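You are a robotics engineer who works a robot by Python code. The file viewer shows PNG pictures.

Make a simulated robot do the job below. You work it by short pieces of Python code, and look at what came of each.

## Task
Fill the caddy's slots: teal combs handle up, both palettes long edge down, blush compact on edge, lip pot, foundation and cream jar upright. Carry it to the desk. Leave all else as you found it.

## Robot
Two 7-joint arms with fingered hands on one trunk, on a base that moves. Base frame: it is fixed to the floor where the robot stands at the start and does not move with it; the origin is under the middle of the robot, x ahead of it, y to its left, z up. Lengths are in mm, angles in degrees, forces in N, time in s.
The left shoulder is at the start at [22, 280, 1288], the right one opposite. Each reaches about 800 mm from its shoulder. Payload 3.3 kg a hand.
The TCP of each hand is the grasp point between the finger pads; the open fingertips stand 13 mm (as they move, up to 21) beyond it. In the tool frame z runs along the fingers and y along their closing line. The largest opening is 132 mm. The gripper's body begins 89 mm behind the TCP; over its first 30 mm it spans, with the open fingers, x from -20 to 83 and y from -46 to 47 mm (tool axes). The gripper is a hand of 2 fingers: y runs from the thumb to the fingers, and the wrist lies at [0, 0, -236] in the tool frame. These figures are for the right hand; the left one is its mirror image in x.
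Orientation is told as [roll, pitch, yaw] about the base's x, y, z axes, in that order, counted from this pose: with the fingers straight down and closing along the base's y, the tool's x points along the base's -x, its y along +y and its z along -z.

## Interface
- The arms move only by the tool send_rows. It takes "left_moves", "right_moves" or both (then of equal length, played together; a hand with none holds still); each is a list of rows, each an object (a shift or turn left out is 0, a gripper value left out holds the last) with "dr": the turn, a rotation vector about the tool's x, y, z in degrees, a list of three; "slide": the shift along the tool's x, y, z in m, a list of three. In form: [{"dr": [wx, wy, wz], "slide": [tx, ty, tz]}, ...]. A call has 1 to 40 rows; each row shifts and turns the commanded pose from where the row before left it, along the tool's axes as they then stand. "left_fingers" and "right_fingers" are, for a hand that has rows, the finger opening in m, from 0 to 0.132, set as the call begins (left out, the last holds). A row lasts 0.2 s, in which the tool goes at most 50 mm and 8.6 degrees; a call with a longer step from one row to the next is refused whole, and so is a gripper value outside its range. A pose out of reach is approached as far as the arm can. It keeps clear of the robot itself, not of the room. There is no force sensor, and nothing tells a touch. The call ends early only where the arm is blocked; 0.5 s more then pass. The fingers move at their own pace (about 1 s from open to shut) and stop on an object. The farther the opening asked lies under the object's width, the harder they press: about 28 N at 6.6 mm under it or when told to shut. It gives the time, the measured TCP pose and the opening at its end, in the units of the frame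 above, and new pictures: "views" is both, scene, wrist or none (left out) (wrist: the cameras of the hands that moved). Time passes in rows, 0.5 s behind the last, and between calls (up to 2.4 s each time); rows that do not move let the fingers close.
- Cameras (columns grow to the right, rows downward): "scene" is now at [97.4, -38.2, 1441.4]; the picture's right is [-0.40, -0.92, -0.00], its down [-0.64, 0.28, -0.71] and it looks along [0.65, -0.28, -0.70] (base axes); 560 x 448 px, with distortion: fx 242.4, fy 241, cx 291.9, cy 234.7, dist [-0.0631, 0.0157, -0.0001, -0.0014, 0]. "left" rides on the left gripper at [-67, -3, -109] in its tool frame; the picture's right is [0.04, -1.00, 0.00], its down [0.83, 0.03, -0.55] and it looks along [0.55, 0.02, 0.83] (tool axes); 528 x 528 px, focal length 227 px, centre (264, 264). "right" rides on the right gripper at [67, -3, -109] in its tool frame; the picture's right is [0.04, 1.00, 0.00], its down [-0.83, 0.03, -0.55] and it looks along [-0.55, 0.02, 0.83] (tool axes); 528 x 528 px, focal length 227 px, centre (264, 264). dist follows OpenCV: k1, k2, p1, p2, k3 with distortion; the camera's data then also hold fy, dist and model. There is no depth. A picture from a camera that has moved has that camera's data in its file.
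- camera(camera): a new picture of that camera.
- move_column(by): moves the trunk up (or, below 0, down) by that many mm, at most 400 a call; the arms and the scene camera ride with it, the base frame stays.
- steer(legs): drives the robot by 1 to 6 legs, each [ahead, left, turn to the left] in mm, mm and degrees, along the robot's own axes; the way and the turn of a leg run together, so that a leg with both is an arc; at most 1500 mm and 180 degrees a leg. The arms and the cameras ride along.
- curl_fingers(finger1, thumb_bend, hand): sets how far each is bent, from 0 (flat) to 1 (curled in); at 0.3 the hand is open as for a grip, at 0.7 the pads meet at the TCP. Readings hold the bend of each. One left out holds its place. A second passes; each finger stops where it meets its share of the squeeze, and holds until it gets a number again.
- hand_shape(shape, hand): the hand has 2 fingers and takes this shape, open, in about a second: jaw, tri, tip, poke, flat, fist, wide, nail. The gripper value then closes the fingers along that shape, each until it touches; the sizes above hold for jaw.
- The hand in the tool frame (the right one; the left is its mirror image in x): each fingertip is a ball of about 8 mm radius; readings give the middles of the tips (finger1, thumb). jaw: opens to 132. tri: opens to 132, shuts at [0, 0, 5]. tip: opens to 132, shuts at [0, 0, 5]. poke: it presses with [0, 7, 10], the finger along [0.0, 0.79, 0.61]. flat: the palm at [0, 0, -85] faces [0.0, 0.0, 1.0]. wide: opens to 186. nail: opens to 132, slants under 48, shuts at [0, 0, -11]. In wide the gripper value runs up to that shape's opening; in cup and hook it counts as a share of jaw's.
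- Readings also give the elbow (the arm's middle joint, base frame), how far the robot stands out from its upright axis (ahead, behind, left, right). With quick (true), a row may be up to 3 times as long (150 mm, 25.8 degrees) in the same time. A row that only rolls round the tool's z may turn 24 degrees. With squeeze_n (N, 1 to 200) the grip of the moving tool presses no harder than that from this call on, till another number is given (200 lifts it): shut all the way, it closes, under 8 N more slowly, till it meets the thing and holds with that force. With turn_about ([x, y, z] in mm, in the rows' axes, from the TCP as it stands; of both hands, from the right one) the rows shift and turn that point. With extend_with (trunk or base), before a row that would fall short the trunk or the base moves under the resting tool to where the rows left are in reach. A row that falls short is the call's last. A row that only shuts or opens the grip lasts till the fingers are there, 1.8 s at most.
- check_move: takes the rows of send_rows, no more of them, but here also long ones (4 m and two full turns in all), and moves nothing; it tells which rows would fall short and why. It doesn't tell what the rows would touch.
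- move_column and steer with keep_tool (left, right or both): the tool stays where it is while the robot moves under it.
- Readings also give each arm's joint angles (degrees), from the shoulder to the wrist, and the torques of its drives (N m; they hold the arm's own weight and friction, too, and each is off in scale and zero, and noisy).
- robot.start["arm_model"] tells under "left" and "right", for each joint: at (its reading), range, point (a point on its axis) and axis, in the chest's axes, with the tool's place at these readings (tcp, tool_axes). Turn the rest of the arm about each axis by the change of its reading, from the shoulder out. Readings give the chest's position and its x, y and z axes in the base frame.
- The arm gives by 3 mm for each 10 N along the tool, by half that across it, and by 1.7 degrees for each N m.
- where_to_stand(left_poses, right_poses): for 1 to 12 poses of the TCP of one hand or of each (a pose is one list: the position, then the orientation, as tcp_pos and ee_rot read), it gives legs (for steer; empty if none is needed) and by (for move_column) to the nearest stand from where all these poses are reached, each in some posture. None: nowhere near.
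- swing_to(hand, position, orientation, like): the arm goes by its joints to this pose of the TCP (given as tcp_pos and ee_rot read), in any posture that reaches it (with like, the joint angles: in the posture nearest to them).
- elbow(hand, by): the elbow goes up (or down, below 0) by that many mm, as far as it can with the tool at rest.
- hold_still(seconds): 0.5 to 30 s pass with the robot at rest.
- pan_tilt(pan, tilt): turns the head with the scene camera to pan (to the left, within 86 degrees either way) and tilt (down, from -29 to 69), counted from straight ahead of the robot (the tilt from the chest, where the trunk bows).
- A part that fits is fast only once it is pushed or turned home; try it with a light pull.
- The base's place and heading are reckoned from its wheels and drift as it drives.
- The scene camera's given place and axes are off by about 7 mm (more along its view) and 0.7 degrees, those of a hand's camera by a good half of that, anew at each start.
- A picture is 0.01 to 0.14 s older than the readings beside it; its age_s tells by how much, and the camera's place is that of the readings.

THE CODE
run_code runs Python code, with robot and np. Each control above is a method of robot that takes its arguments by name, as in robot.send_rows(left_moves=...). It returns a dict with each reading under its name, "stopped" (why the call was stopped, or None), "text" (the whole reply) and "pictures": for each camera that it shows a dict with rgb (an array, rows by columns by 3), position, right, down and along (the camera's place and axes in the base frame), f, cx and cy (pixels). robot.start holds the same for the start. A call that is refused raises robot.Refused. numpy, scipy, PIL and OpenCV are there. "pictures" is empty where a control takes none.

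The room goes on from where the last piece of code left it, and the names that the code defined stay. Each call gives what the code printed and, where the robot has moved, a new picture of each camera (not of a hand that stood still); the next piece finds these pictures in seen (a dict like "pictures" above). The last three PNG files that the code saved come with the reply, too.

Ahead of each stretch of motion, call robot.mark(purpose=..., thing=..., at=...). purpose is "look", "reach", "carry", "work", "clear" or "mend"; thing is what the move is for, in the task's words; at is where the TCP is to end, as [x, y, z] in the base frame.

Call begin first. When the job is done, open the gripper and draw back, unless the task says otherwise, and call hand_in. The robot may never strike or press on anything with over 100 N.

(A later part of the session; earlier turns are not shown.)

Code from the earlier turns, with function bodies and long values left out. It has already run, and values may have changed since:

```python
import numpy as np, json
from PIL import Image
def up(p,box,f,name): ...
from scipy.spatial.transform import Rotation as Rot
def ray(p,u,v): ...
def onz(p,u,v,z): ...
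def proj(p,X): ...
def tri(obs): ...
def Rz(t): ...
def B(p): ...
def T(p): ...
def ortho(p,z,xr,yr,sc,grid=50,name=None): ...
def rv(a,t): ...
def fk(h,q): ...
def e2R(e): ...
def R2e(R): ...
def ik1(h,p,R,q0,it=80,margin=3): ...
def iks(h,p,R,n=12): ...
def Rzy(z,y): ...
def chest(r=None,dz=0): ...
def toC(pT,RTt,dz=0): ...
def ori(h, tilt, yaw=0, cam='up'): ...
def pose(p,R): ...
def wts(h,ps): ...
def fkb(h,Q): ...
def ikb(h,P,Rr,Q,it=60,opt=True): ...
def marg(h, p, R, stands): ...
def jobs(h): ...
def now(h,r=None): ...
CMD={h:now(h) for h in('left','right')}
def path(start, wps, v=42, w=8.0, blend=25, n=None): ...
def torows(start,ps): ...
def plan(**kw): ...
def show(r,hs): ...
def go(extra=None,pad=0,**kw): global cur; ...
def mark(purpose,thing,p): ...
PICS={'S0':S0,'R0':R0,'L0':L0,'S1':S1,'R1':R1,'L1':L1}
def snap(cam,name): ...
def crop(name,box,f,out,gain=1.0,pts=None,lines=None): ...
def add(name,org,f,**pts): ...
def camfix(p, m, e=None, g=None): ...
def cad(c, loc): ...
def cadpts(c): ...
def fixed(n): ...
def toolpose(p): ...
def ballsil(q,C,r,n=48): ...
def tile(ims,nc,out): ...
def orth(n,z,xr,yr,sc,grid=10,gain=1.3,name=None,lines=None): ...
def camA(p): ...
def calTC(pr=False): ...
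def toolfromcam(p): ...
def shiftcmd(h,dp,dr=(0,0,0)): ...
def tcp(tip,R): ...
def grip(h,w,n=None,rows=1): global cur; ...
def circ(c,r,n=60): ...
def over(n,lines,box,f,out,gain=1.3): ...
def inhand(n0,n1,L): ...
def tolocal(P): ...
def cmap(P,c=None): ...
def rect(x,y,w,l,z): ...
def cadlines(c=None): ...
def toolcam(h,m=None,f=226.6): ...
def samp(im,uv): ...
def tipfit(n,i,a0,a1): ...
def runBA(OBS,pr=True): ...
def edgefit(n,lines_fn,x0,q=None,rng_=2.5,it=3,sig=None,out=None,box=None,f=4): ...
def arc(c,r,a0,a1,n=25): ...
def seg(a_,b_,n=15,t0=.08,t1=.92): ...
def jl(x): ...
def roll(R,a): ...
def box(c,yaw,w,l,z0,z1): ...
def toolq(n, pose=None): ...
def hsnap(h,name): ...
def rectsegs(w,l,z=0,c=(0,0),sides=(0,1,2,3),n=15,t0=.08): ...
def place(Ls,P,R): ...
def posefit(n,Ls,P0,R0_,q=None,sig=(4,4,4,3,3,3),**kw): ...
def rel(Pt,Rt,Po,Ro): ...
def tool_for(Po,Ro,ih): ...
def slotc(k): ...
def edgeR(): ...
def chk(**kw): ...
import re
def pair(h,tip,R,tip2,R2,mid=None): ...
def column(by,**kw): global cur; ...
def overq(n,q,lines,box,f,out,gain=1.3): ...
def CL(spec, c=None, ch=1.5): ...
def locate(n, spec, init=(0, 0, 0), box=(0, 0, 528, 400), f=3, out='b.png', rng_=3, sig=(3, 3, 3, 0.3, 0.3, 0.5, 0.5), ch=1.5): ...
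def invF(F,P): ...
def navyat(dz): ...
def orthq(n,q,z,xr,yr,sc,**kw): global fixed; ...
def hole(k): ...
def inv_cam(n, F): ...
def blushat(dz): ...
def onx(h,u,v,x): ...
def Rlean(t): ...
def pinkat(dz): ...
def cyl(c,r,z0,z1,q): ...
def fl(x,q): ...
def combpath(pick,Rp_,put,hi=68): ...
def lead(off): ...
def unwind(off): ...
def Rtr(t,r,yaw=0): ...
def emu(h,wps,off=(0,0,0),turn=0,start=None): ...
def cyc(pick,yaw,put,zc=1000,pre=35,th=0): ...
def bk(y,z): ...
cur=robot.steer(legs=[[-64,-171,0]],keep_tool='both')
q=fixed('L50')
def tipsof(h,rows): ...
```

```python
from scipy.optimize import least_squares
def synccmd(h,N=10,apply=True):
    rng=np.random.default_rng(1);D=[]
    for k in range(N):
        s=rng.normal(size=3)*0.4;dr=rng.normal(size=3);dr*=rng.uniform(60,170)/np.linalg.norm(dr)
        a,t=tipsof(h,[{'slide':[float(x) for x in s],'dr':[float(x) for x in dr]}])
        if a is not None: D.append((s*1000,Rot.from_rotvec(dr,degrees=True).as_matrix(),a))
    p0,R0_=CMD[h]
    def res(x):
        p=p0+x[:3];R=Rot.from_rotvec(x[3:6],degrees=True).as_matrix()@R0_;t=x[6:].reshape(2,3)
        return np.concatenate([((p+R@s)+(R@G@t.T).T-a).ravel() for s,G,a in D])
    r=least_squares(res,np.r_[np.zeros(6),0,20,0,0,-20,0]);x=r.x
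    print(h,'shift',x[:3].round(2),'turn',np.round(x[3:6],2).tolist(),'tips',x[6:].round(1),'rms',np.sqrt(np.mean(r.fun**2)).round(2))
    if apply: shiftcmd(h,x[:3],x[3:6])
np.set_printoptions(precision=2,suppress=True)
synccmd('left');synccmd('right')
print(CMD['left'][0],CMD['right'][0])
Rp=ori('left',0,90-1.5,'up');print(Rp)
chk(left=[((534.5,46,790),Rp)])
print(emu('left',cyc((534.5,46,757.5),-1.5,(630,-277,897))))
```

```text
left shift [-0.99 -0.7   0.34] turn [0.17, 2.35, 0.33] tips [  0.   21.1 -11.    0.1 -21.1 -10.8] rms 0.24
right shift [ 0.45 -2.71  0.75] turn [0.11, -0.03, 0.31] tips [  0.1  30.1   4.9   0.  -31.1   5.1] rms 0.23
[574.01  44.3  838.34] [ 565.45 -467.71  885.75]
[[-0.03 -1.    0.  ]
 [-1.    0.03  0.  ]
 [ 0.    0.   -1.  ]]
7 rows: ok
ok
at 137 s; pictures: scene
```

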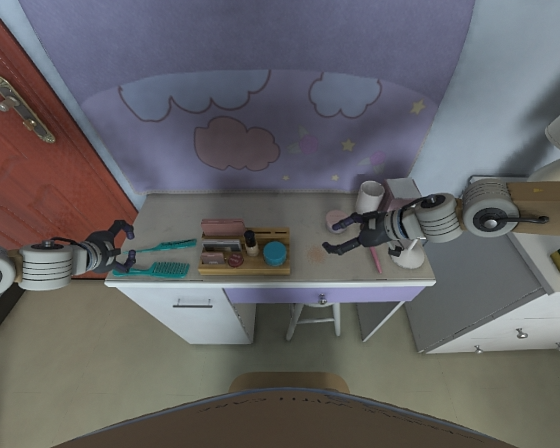

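```python
mark('reach','wide teal comb',(534.5,46,758))
go(left=[((534.5,46,783),Rp)],pad=1)
hsnap('left','L51')
q=toolq('L51')
orthq('L51',q,759.5,(495,600),(-90,145),5,name='a.png')
Image.fromarray(PICS['L51']['rgb']).resize((1056,1056),Image.BICUBIC).save('b.png')
```

```text
t 139.6 stopped None chest [ 121.23 -360.31 1218.6 ]
left p [535.3   45.24 783.1 ] err [ 0.8  -0.76  0.1 ] rot err [0.11 0.3  0.  ] w 25.9 q [ 76.  46. -94.  70. -72.  -5. -67.] elbow [ 352.  110. 1158.]
L51 tool [534.09  45.06 783.21] err [-0.41 -0.94  0.21] [ 0.01  0.28 -0.07] tips [[0.2, 21.3, -11.3], [-0.6, -20.7, -10.3]]
at 140 s; pictures: scene, left, a.png, b.png
```

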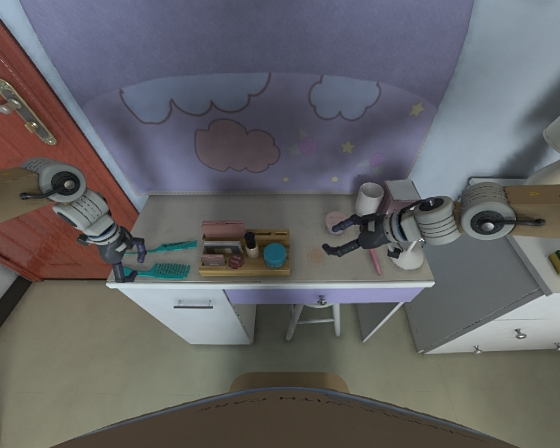

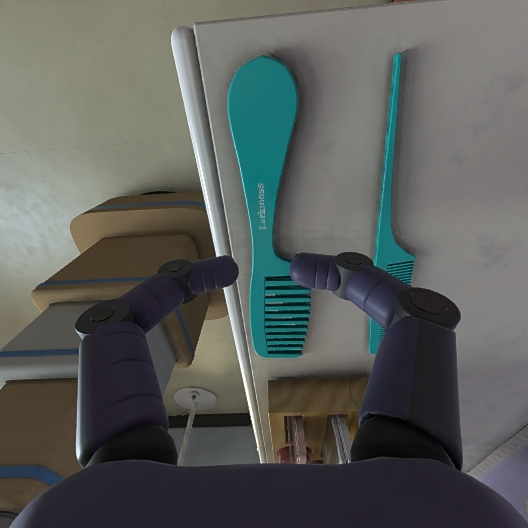

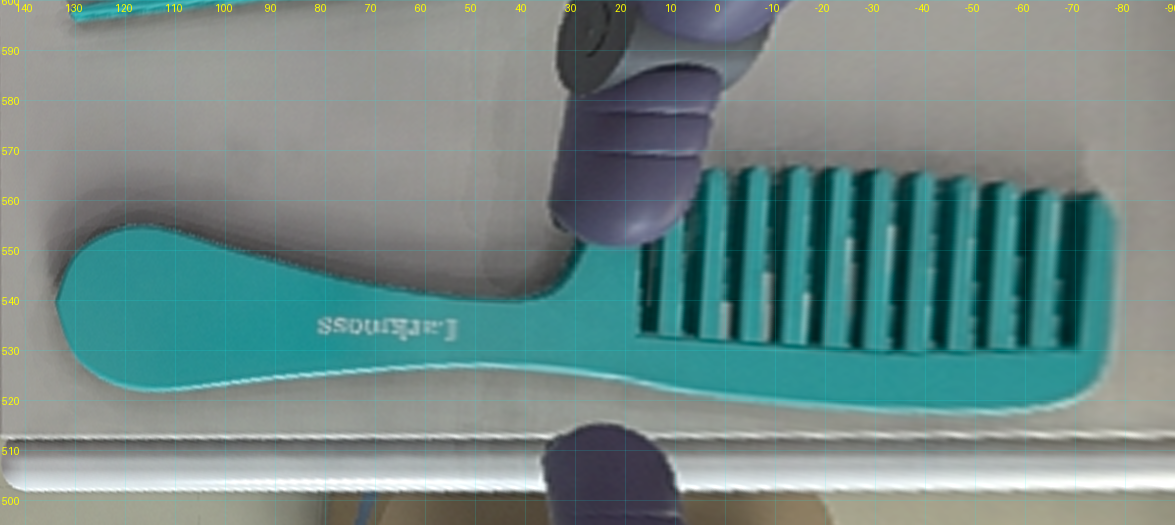

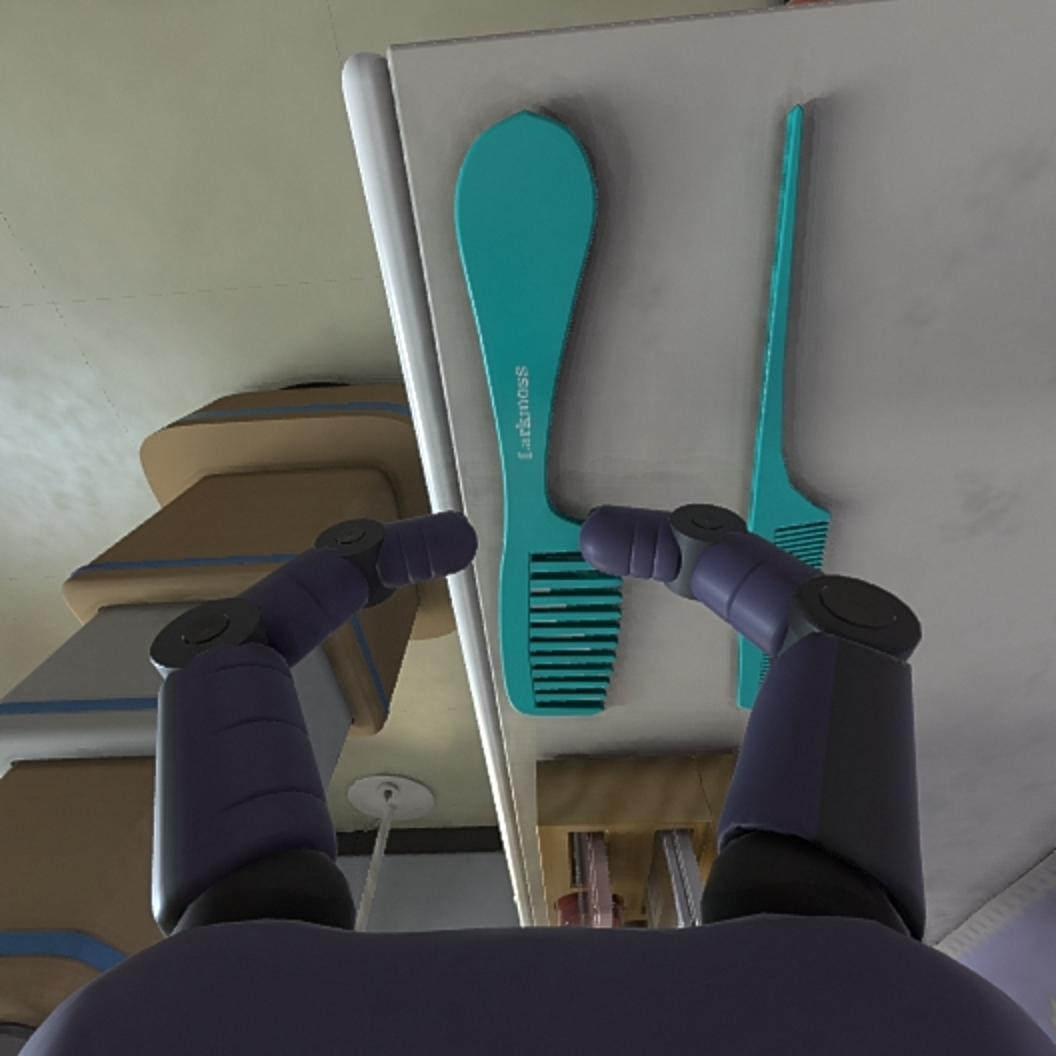

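```python
hsnap('right','R51');snap('scene','S51')
crop('L51',(150,230,390,320),5,'a.png',gain=1.8)
crop('S51',(95,220,165,295),12,'b.png',gain=1.5)
print(cur['text'])
```

```text
R51 tool [ 564.57 -466.44  885.14] err [-0.88  1.26 -0.61] [-0.02  0.01 -0.08] tips [[-0.1, 30.0, 4.8], [0.8, -30.5, 5.2]]
time_s: 139.6
left_tcp_pos: [514.9, -153.2, 783.1]
left_ee_rot: [0.3, -0.1, 67.1]
left_gripper_width: 25.9
left_shape: nail
left_bend: [0.67, 0.52]
left_fingertips: [[0.2, 21.3, -11.3], [-0.6, -20.7, -10.3]]
left_joint angles: [75.6, 46.0, -94.4, 70.2, -71.8, -5.0, -67.2]
left_joint torques: [12.71, 2.07, 4.98, 0.49, 0.04, 0.14, -0.12]
left_elbow: [368.2, -26.4, 1158.3]
right_tcp_pos: [355.2, -644.3, 886.0]
right_ee_rot: [0.1, -48.1, 40.9]
right_gripper_width: 44.1
right_shape: jaw
right_bend: [0.57, 0.57]
right_fingertips: [[-0.1, 30.0, 4.8], [0.8, -30.5, 5.2]]
right_joint angles: [86.9, 42.0, -116.9, 104.6, -13.3, -5.4, -9.1]
right_joint torques: [13.47, -0.06, 5.88, 0.22, 1.12, 0.14, 0.01]
right_elbow: [38.0, -897.5, 1190.0]
left joints allow a turn about the tool's z of: [120.0, -250.0]
trunk travel left (down, up): [-500.0, 261.0]
robot x, y, heading: [-24.6, -377.7, -21.9]
stands out: [504.0, 305.0, 533.0, 528.0]
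chest position: [-18.6, -379.7, 1218.6]
chest axes: [[0.9277, -0.3725, -0.0238], [0.3726, 0.928, -0.0005], [0.0222, -0.0084, 0.9997]]
head pan, tilt: [0.0, 52.0]
at 140 s; pictures: a.png, b.png
```

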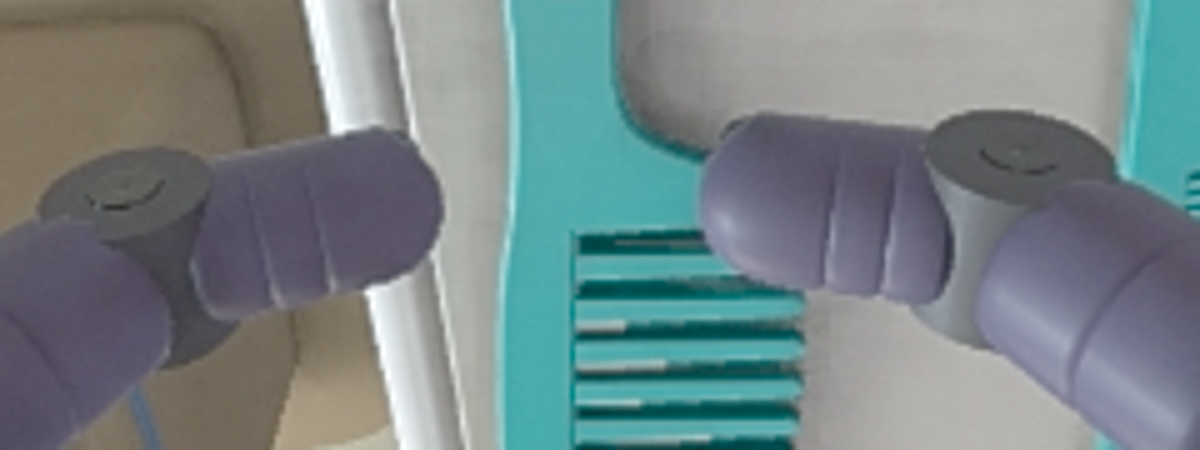

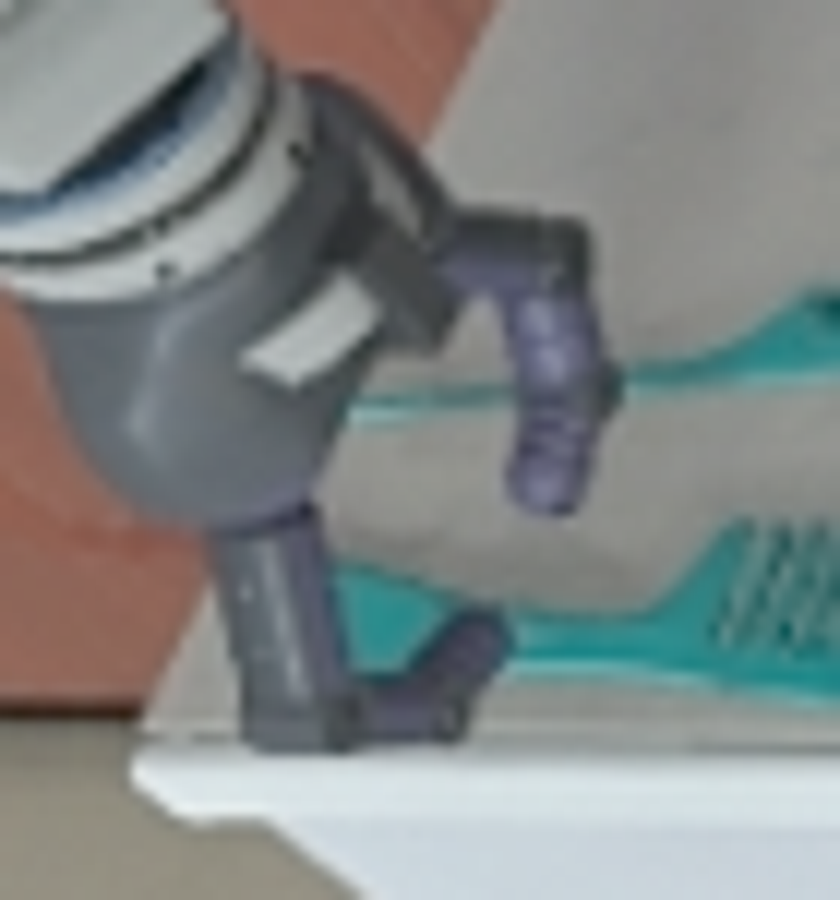

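```python
go(left=[((533.8,47,762),Rp,14),((533.8,47,752.8),Rp,6)])
print(cur['left_fingertips'],cur['left_joint torques'],cur['left_bend'])
hsnap('left','L52')
crop('L52',(150,200,390,340),5,'a.png',gain=1.5)
```

```text
t 140.9 stopped None chest [ 121.19 -360.22 1218.6 ]
left p [533.12  46.42 752.2 ] err [-0.68 -0.58 -0.6 ] rot err [0.11 0.3  0.  ] w 25.9 q [ 72.  44. -96.  66. -67.  -5. -70.] elbow [ 354.  101. 1139.]
[[0.2, 21.3, -11.3], [-0.6, -20.7, -10.3]] [12.05, 2.07, 4.68, 1.04, 0.25, -0.03, -0.03] [0.67, 0.52]
L52 tool [533.81  47.07 752.47] err [ 0.01  0.07 -0.33] [ 0.13  0.25 -0.04] tips [[0.2, 21.3, -11.3], [-0.6, -20.7, -10.3]]
at 141 s; pictures: scene, left, a.png
```

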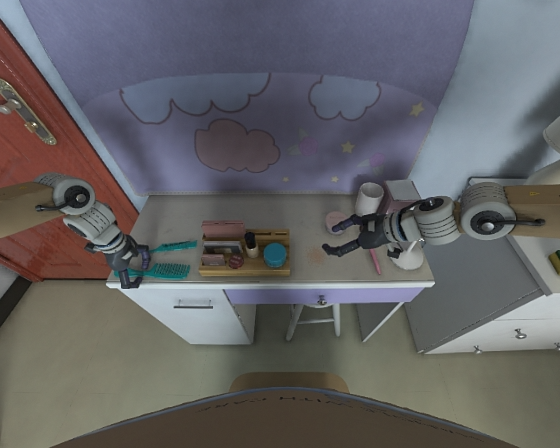

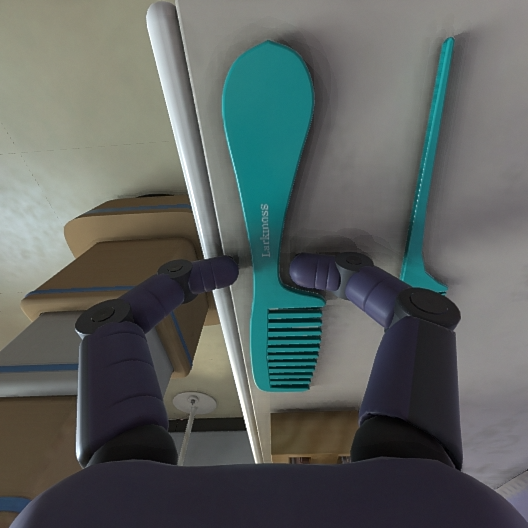

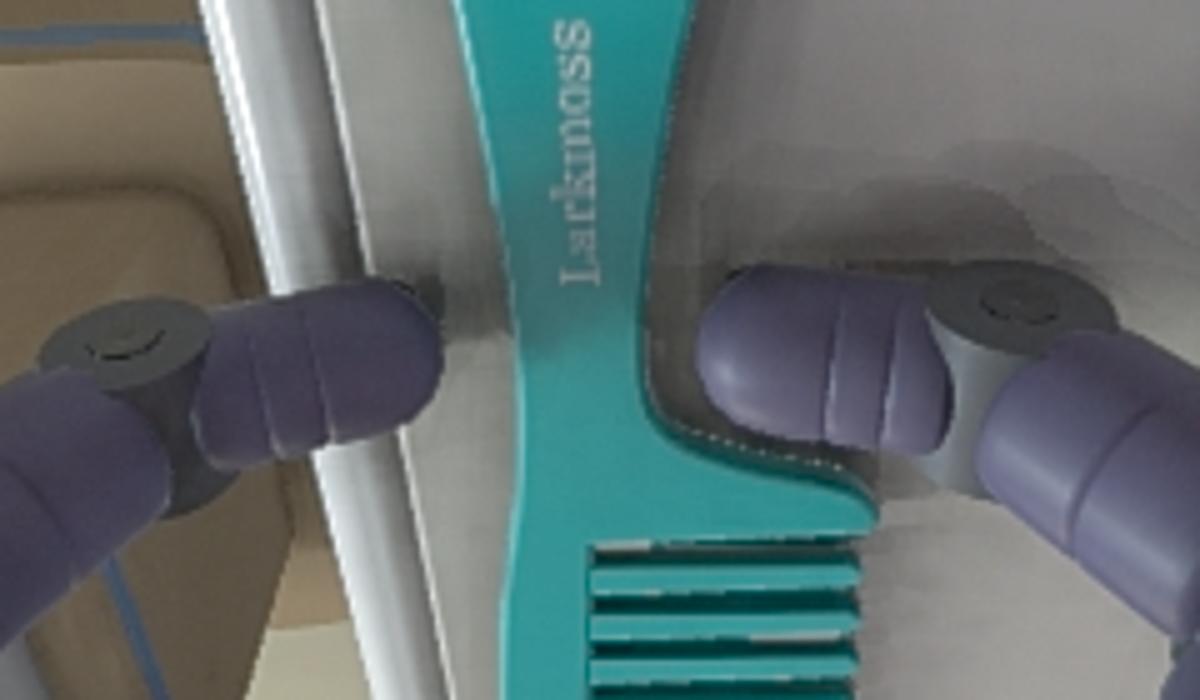

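```python
import cv2
from scipy import ndimage as ndi
def teal(p):
    a=p['rgb'].astype(float);return np.clip(((a[...,1]+a[...,2])/2-a[...,0])/(a[...,1]+a[...,2]+20)*2/0.45,0,1)
def omask(n,z,xr,yr,sc=3,q=None,img=None):
    q=q or toolq(n);X,Y=np.meshgrid(np.arange(xr[1],xr[0],-1/sc),np.arange(yr[1],yr[0],-1/sc),indexing='ij')
    uv=proj(q,B(np.c_[X.ravel(),Y.ravel(),np.full(X.size,z)]))
    return ndi.map_coordinates(teal(PICS[n]) if img is None else img,[uv[:,1],uv[:,0]],order=1).reshape(X.shape)
for z in (754,756,757,758,759,760,761,762):
    o=[]
    for n in ('L51','L52'):
        m=omask(n,z,(510,570),(60,140))>0.5;m2=omask(n,z,(585,620),(70,110))>0.5
        r,c=np.nonzero(m);r2,c2=np.nonzero(m2)
        m3=omask(n,z,(515,575),(-100,-60))>0.5;r3,c3=np.nonzero(m3)
        o.append((570-r.mean()/3,620-r2.mean()/3,140-np.percentile(c,0.5)/3,-60-np.percentile(c3,99)/3,m.sum()/9))
    o=np.array(o);print(z,'gap',(o[:,1]-o[:,0]).round(2),'len',(o[:,2]-o[:,3]).round(1),'area',o[:,4].round(),o[:,0].round(1),o[:,2].round(1))
a=orthq('L51',toolq('L51'),755.8,(495,640),(-130,150),4);b=orthq('L52',toolq('L52'),755.8,(495,640),(-130,150),4);tile([a,b],1,'a.png')
```

```text
754 gap [68.62 69.09] len [219.  222.7] area [1970. 1985.] [536.9 538.1] [133.3 133. ]
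756 gap [67.68 67.86] len [216.  218.3] area [1926. 1928.] [536.9 538.1] [133.  132.7]
757 gap [67.21 67.24] len [214.3 216.2] area [1904. 1900.] [537. 538.] [133.  132.3]
758 gap [66.73 66.63] len [212.7 214. ] area [1881. 1871.] [537. 538.] [132.7 132. ]
759 gap [66.27 66.02] len [211.3 212. ] area [1859. 1841.] [537. 538.] [132.7 132. ]
760 gap [65.8  65.43] len [209.5 209.7] area [1838. 1816.] [537. 538.] [132.3 131.7]
761 gap [65.33 64.8 ] len [208. 208.] area [1816. 1785.] [537. 538.] [132.3 131.7]
762 gap [64.85 64.19] len [206.7 205.7] area [1794. 1758.] [537. 538.] [132.3 131.3]
at 141 s; pictures: a.png
```

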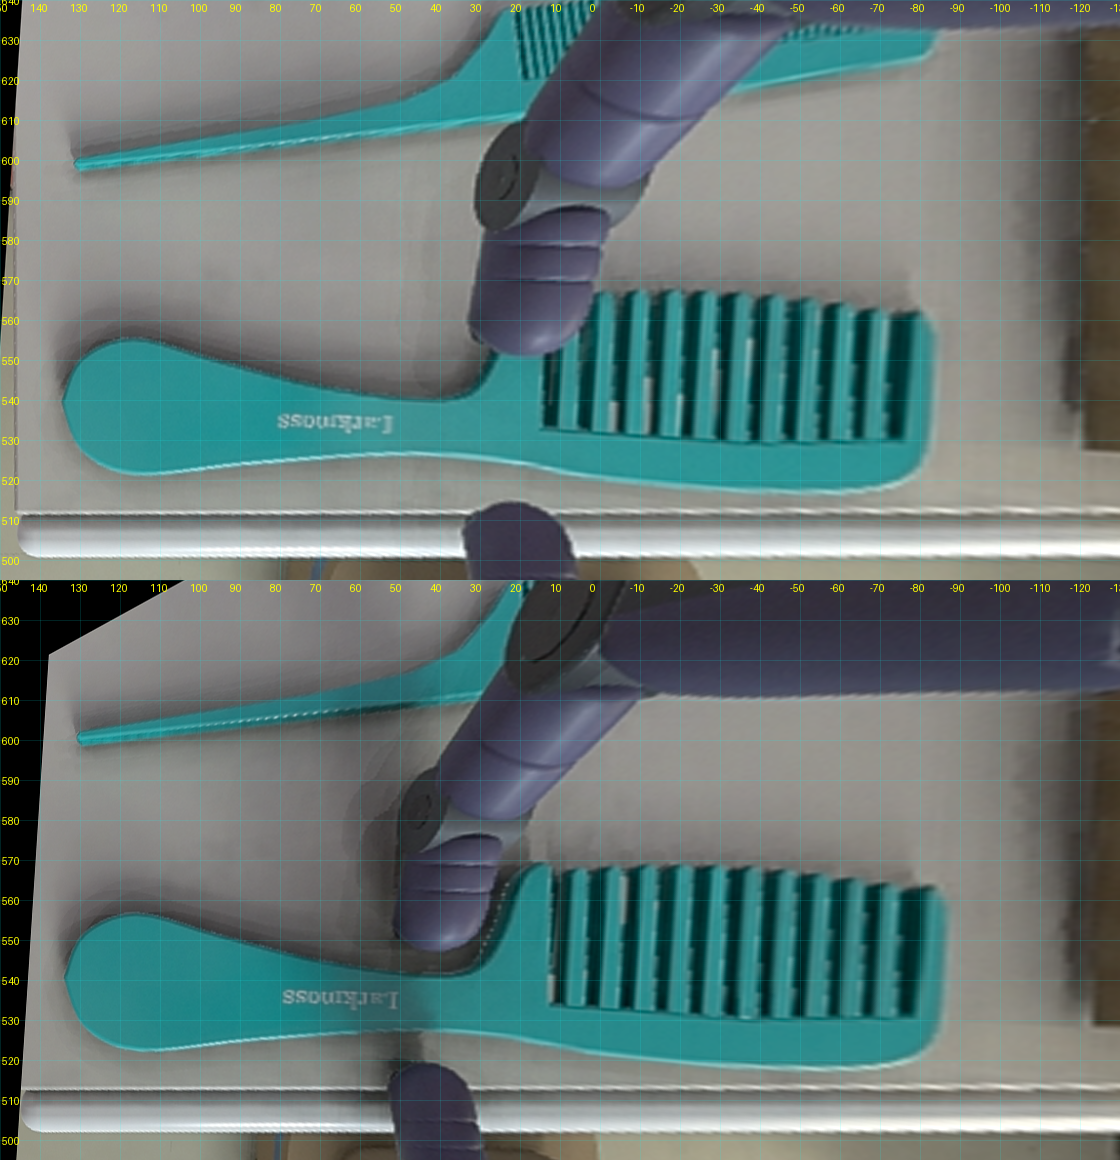

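```python
go(left=[((533.6,47,750.8),Rp,6)])
print(cur['left_fingertips'],cur['left_joint torques'],cur['left_bend'])
grip('left',0.0,n=5,rows=1)
print(cur['left_fingertips'],cur['left_joint torques'],cur['left_bend'])
hsnap('left','L53')
crop('L53',(150,200,390,340),5,'a.png',gain=1.5)
```

```text
t 141.6 stopped None chest [ 121.13 -360.35 1218.6 ]
left p [534.34  46.04 750.8 ] err [ 0.74 -0.96  0.  ] rot err [0.11 0.3  0.  ] w 26.0 q [ 72.  44. -96.  65. -67.  -5. -70.] elbow [ 353.   99. 1140.]
[[0.2, 21.3, -11.3], [-0.6, -20.7, -10.3]] [11.48, 1.34, 4.51, 0.51, 0.37, 0.09, -0.11] [0.67, 0.52]
t 142.7 stopped None chest [ 121.23 -360.31 1218.6 ]
left p [534.38  45.95 750.5 ] err [ 0.78 -1.05 -0.3 ] rot err [0.11 0.2  0.  ] w 13.7 q [ 72.  44. -96.  65. -67.  -5. -70.] elbow [ 353.   99. 1140.]
[[0.1, 12.4, -12.0], [-0.5, -15.8, -11.8]] [11.86, 1.91, 4.55, 1.1, 0.17, -0.02, -0.03] [0.73, 0.55]
L53 tool [532.06  46.8  751.01] err [-1.54 -0.2   0.21] [ 0.11  0.32 -0.02] tips [[0.1, 12.4, -12.0], [-0.5, -15.8, -11.8]]
at 143 s; pictures: scene, left, a.png
```

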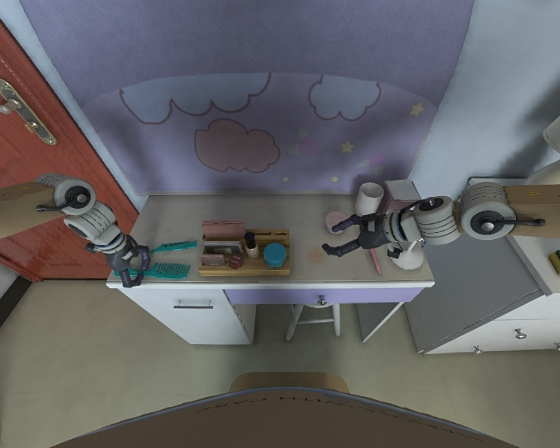

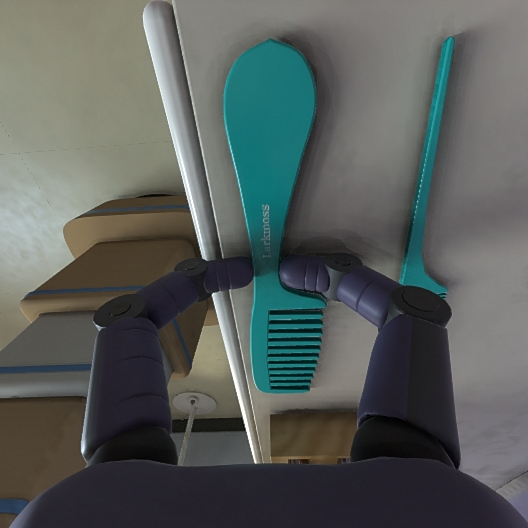

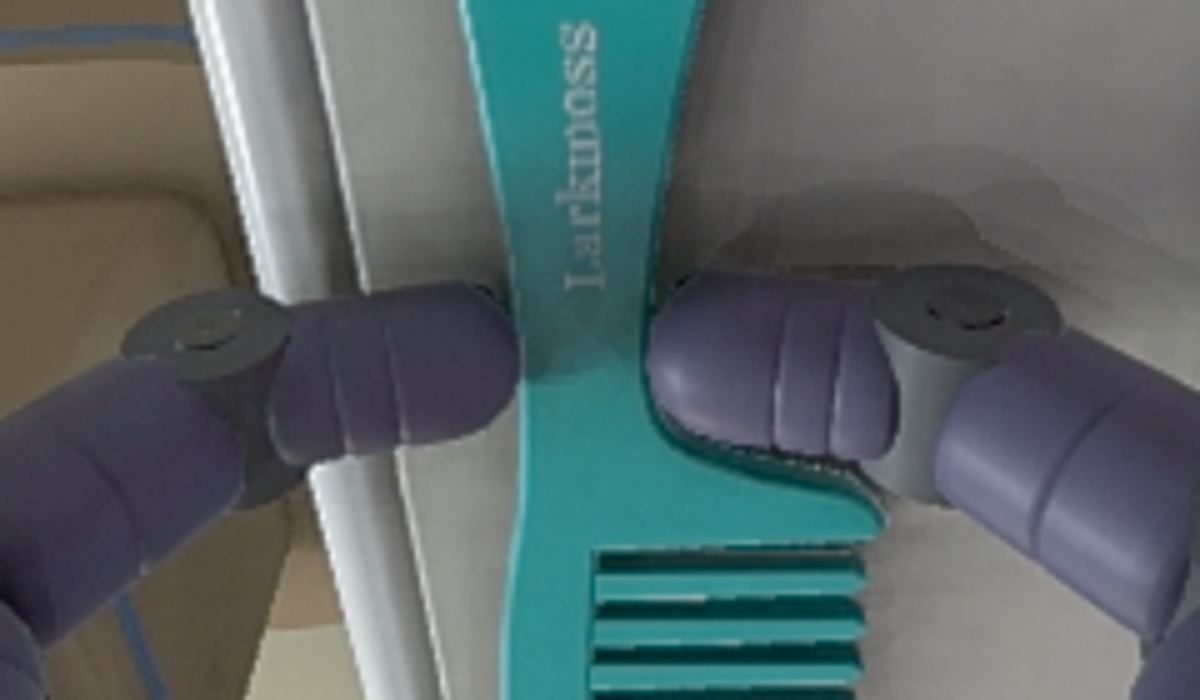

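```python
mark('carry','wide teal comb',(630,-277,897))
go(left=[((533.6,47,783),Rp,8)])
print(cur['left_fingertips'],cur['left_bend'])
hsnap('left','L54')
a=crop('L53',(190,20,350,420),3,'a.png',gain=1.5);b=crop('L54',(190,20,350,420),3,'a.png',gain=1.5);tile([a,b],2,'a.png')
```

```text
t 144.3 stopped None chest [ 121.19 -360.22 1218.6 ]
left p [533.13  48.04 782.3 ] err [-0.47  1.04 -0.7 ] rot err [0.11 0.2  0.  ] w 11.2 q [ 75.  46. -94.  71. -72.  -5. -67.] elbow [ 351.  109. 1159.]
[[0.4, 13.0, -11.3], [0.8, -15.4, -11.2]] [0.72, 0.56]
L54 tool [534.11  47.35 782.2 ] err [ 0.51  0.35 -0.8 ] [ 0.1   0.23 -0.08] tips [[0.4, 13.0, -11.3], [0.8, -15.4, -11.2]]
at 144 s; pictures: scene, left, a.png
```

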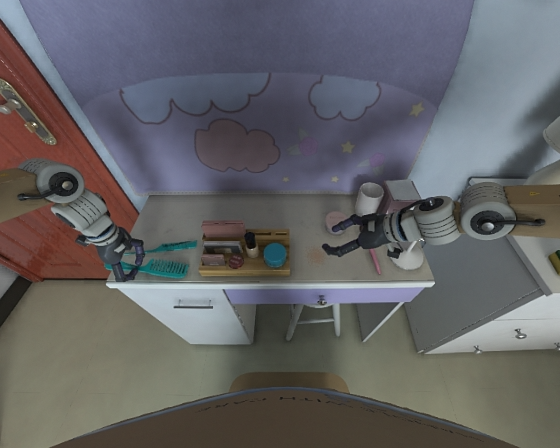

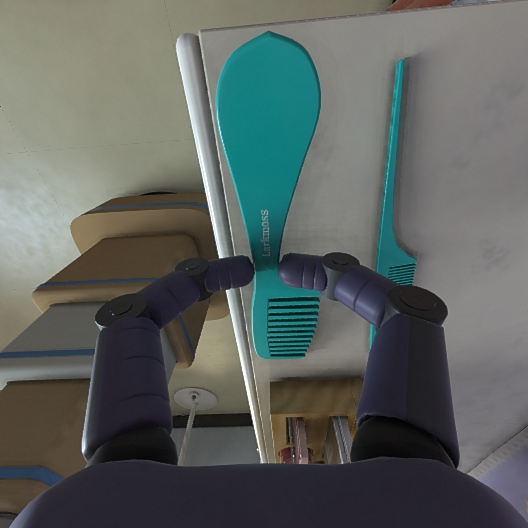

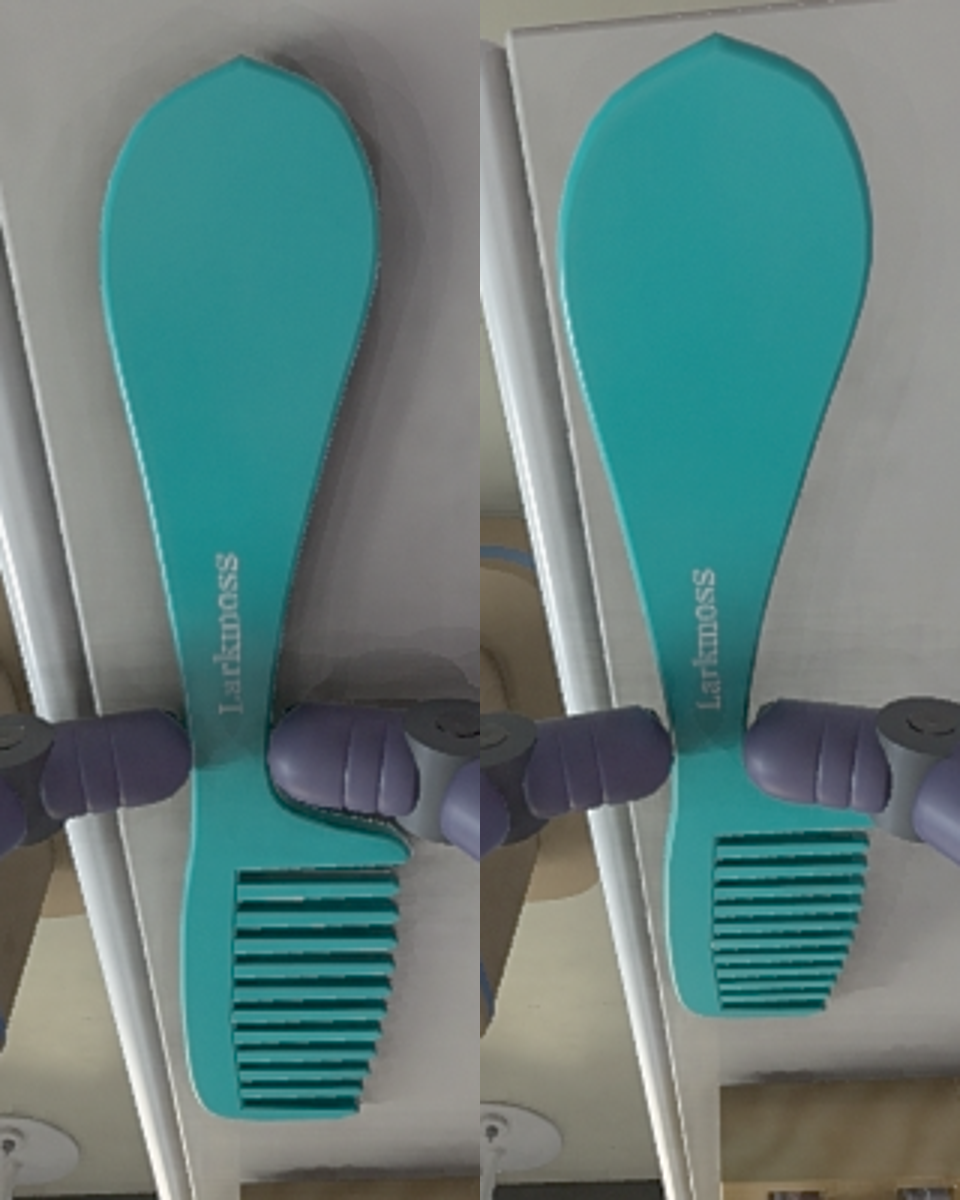

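```python
xr,yr,sc=(505,580),(-95,145),6
m1=omask('L51',759.8,xr,yr,sc);m2=omask('L52',759.8,(xr[0]+1,xr[1]+1),(yr[0]-.6,yr[1]-.6),sc)
im=np.dstack([m1,m2[:m1.shape[0],:m1.shape[1]],m1]);Image.fromarray((im*255).astype(np.uint8)).save('a.png')
hsnap('right','R54');snap('scene','S54')
a=crop('R54',(330,205,400,275),10,'b.png',gain=1.5);b=crop('S54',(95,220,205,295),8,'c.png',gain=1.5)
```

```text
R54 tool [ 564.52 -466.34  885.14] err [-0.93  1.37 -0.61] [-0.02  0.01 -0.07] tips [[-0.1, 30.0, 4.8], [0.8, -30.5, 5.2]]
at 144 s; pictures: a.png, b.png, c.png
```

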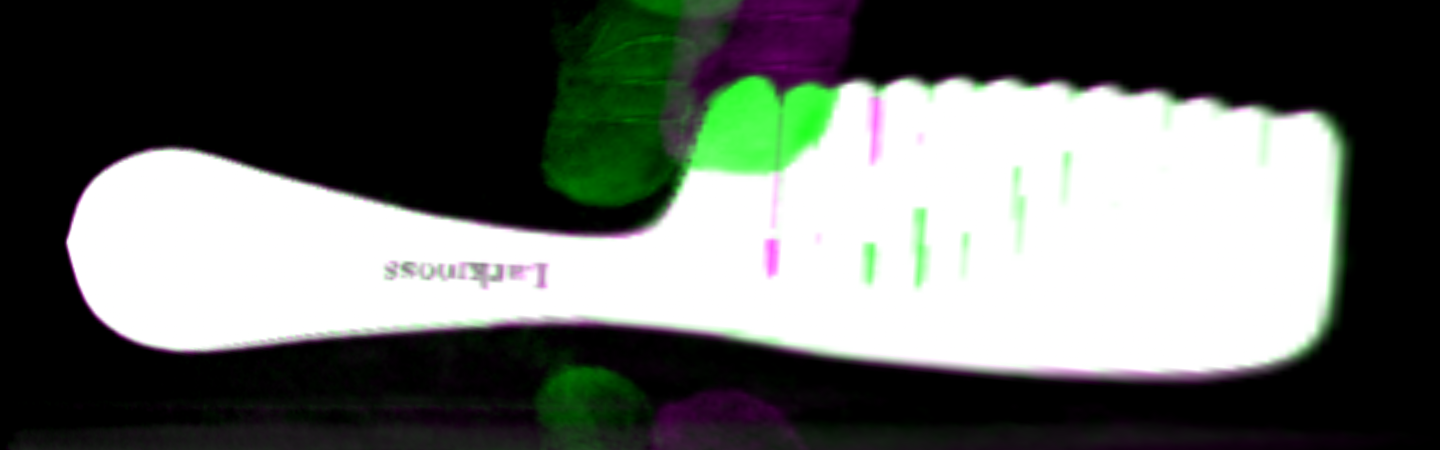

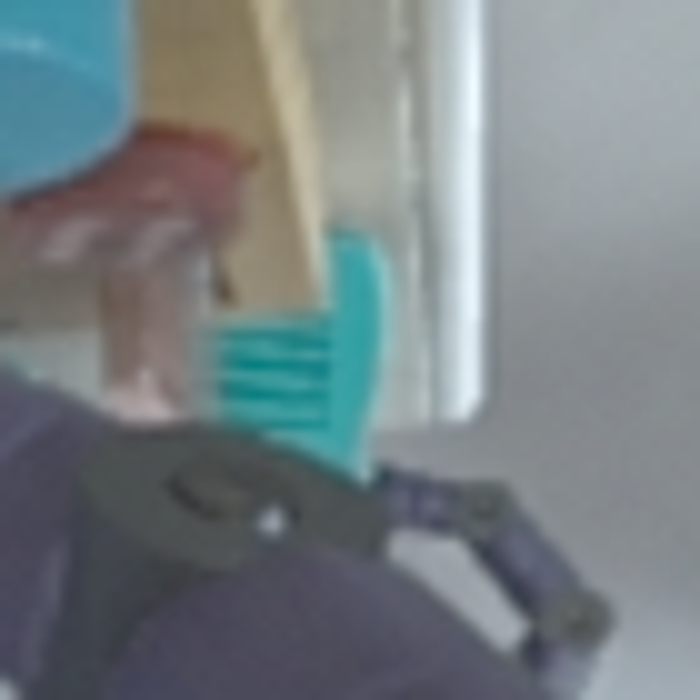

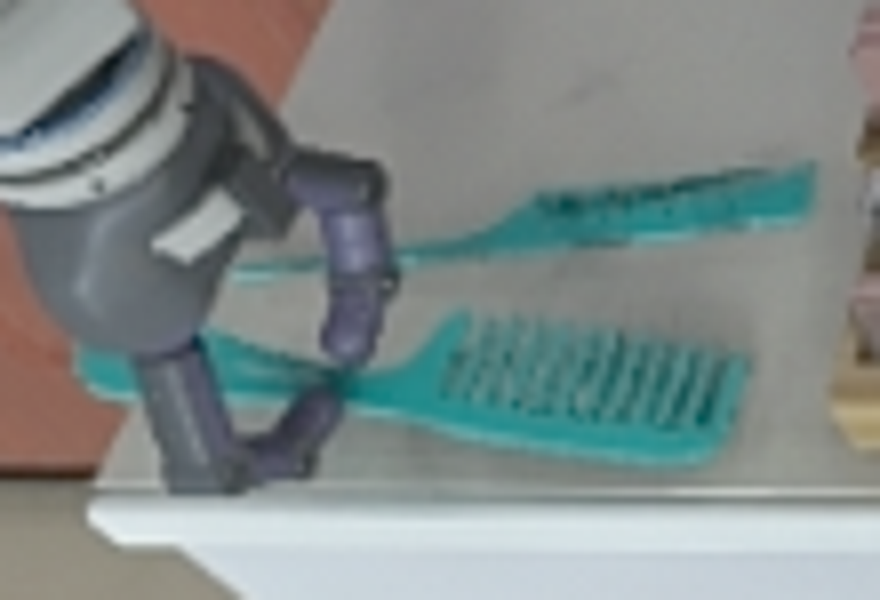

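```python
m=(m2>0.62).astype(np.uint8)
m=ndi.binary_fill_holes(cv2.morphologyEx(m,cv2.MORPH_CLOSE,np.ones((9,9),np.uint8))).astype(np.uint8)
cs,_=cv2.findContours(m,cv2.RETR_EXTERNAL,cv2.CHAIN_APPROX_NONE);c=max(cs,key=len)[:,0].astype(float)
c=ndi.gaussian_filter1d(c,5,axis=0,mode='wrap')[::12]
OW=np.c_[xr[1]-c[:,1]/sc,yr[1]-c[:,0]/sc,np.full(len(c),759.8)]
W0=np.array([533.8,47,759.8]);OWl=OW-W0
print(len(OW),OWl.min(0),OWl.max(0))
def runs(L,keep):
    k=keep(L);out=[];cur_=[]
    for p,kk in zip(L,k):
        if kk: cur_.append(p)
        else:
            if len(cur_)>3: out.append(np.array(cur_))
            cur_=[]
    if len(cur_)>3: out.append(np.array(cur_))
    return out
LW=runs(OWl,lambda L:~((L[:,1]<6)&(L[:,1]>-45)&(L[:,0]>0))&~((L[:,1]<6)&(L[:,1]>-20)))
def tealfit(n,Ls,P0,R0_,q=None,sig=(3,3,3,10,10,10),out=None,box=(190,20,350,420),f=3,rng_=8,it=5):
    p=PICS[n];q=q or toolq(n);t=teal(p);x=np.zeros(6)
    F=lambda x:[L@(Rot.from_rotvec(x[3:],degrees=True).as_matrix()@R0_).T+P0+x[:3] for L in Ls]
    for k in range(it):
        uv=[proj(q,B(L)) for L in F(x)];U=np.concatenate(uv);tg=np.concatenate([np.gradient(u,axis=0) for u in uv])
        N=np.c_[-tg[:,1],tg[:,0]];N/=np.linalg.norm(N,axis=1)[:,None]+1e-9
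        ts=np.arange(-rng_-.5,rng_+.51,.1);S=U[:,None]+ts[None,:,None]*N[:,None]
        v=ndi.map_coordinates(t,[S[...,1],S[...,0]],order=1);g=np.abs(v[:,10:]-v[:,:-10]);kk=g.argmax(1);ok=(kk>0)&(kk<g.shape[1]-1)&(g.max(1)>.2)
        pts=S[np.arange(len(kk)),kk+5]
        res=lambda x_:np.r_[((np.concatenate([proj(q,B(L)) for L in F(x_)])-pts)*N).sum(1)[ok]/.5,x_/np.array(sig)]
        o=least_squares(res,x,loss='cauchy');x=o.x;rng_=max(2,rng_*.6)
    if out: crop(n,box,f,out,1.3,lines=[proj(q,B(L)) for L in F(x)],pts=None)
    print(n,'fit',x.round(2),'med',(np.median(np.abs(o.fun))*.5).round(2),'ok',ok.mean().round(2))
    return P0+x[:3],Rot.from_rotvec(x[3:],degrees=True).as_matrix()@R0_
rx=lambda a:Rot.from_euler('x',a,degrees=True).as_matrix()
for n,P0,R0_,o in (('L52',W0+[1,-.6,0],np.eye(3),None),('L53',W0+[1,-.6,0],np.eye(3),'a.png'),('L54',W0+[1,-.6,31],rx(14),'b.png')):
    P,R=tealfit(n,LW,P0,R0_,out=o);ih=rel(*PICS[n]['cmd'],P,R);print(P,Rot.from_matrix(R).as_rotvec(degrees=True),'in hand',ih[0],'tip z',(P+R@[8,-125,-4])[2])
```

```text
241 [ -15.96 -125.33    0.  ] [33.28 86.68  0.  ]
L52 fit [-0.08 -0.14  0.71  0.33 -0.33  0.01] med 0.28 ok 1.0
[534.72  46.26 760.51] [ 0.33 -0.33  0.01] in hand [ 0.71 -0.94 -7.71] tip z 755.8281921085485
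L53 fit [ 0.14 -0.08 -0.02  0.34 -0.22 -0.19] med 0.3 ok 1.0
[534.94  46.32 759.78] [ 0.34 -0.22 -0.19] in hand [ 0.64 -1.36 -8.98] tip z 755.0632482904479
L54 fit [-0.02  0.41 -2.8  -1.88 -0.47  0.3 ] med 0.21 ok 0.99
[534.78  46.81 788.  ] [12.12 -0.43  0.36] in hand [ 0.16 -1.19 -5.  ] tip z 757.9218021535097
at 144 s; pictures: a.png, b.png
```

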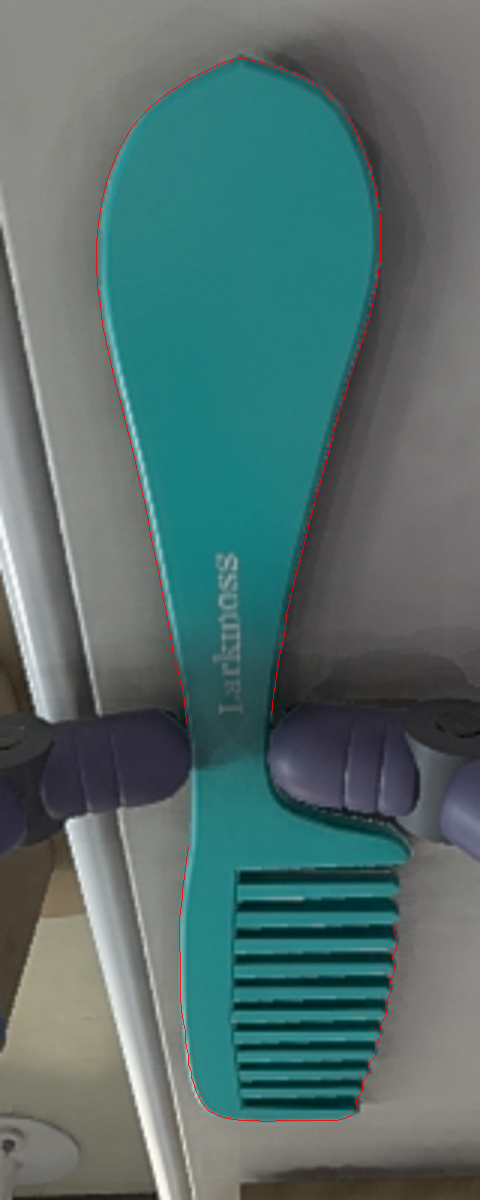

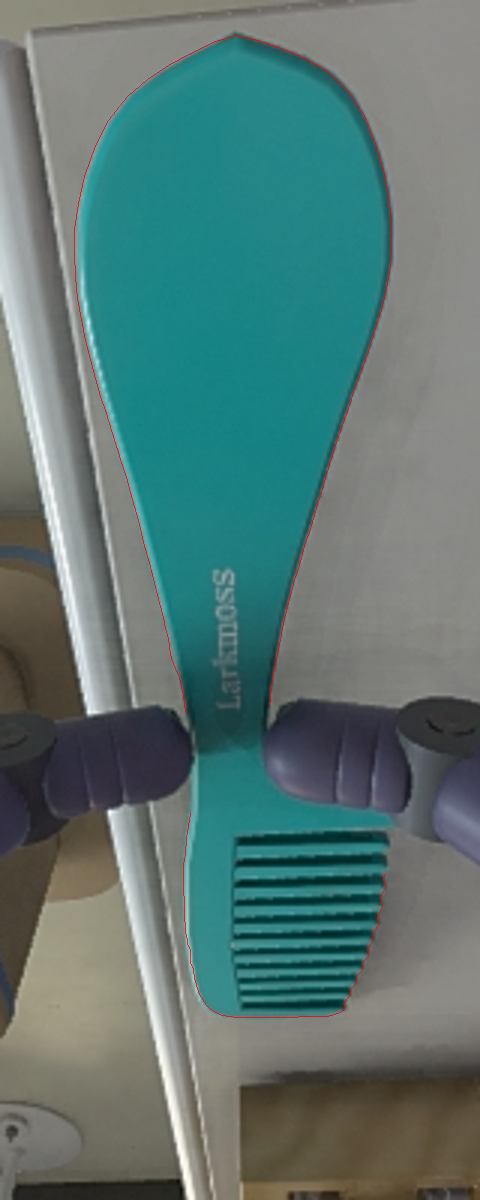

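```python
a=crop('L53',(225,235,315,305),12,'a.png',gain=1.8);b=crop('L54',(225,235,315,305),12,'a.png',gain=1.8);tile([a,b],1,'a.png')
# average of several pictures for a cleaner view
def avg(cam,k=4):
    return np.mean([robot.camera(camera=cam)['pictures'][cam]['rgb'].astype(float) for _ in range(k)],0)
r=robot.camera(camera='left');print(r['text'])
```

```text
taken
at 144 s; pictures: a.png
```

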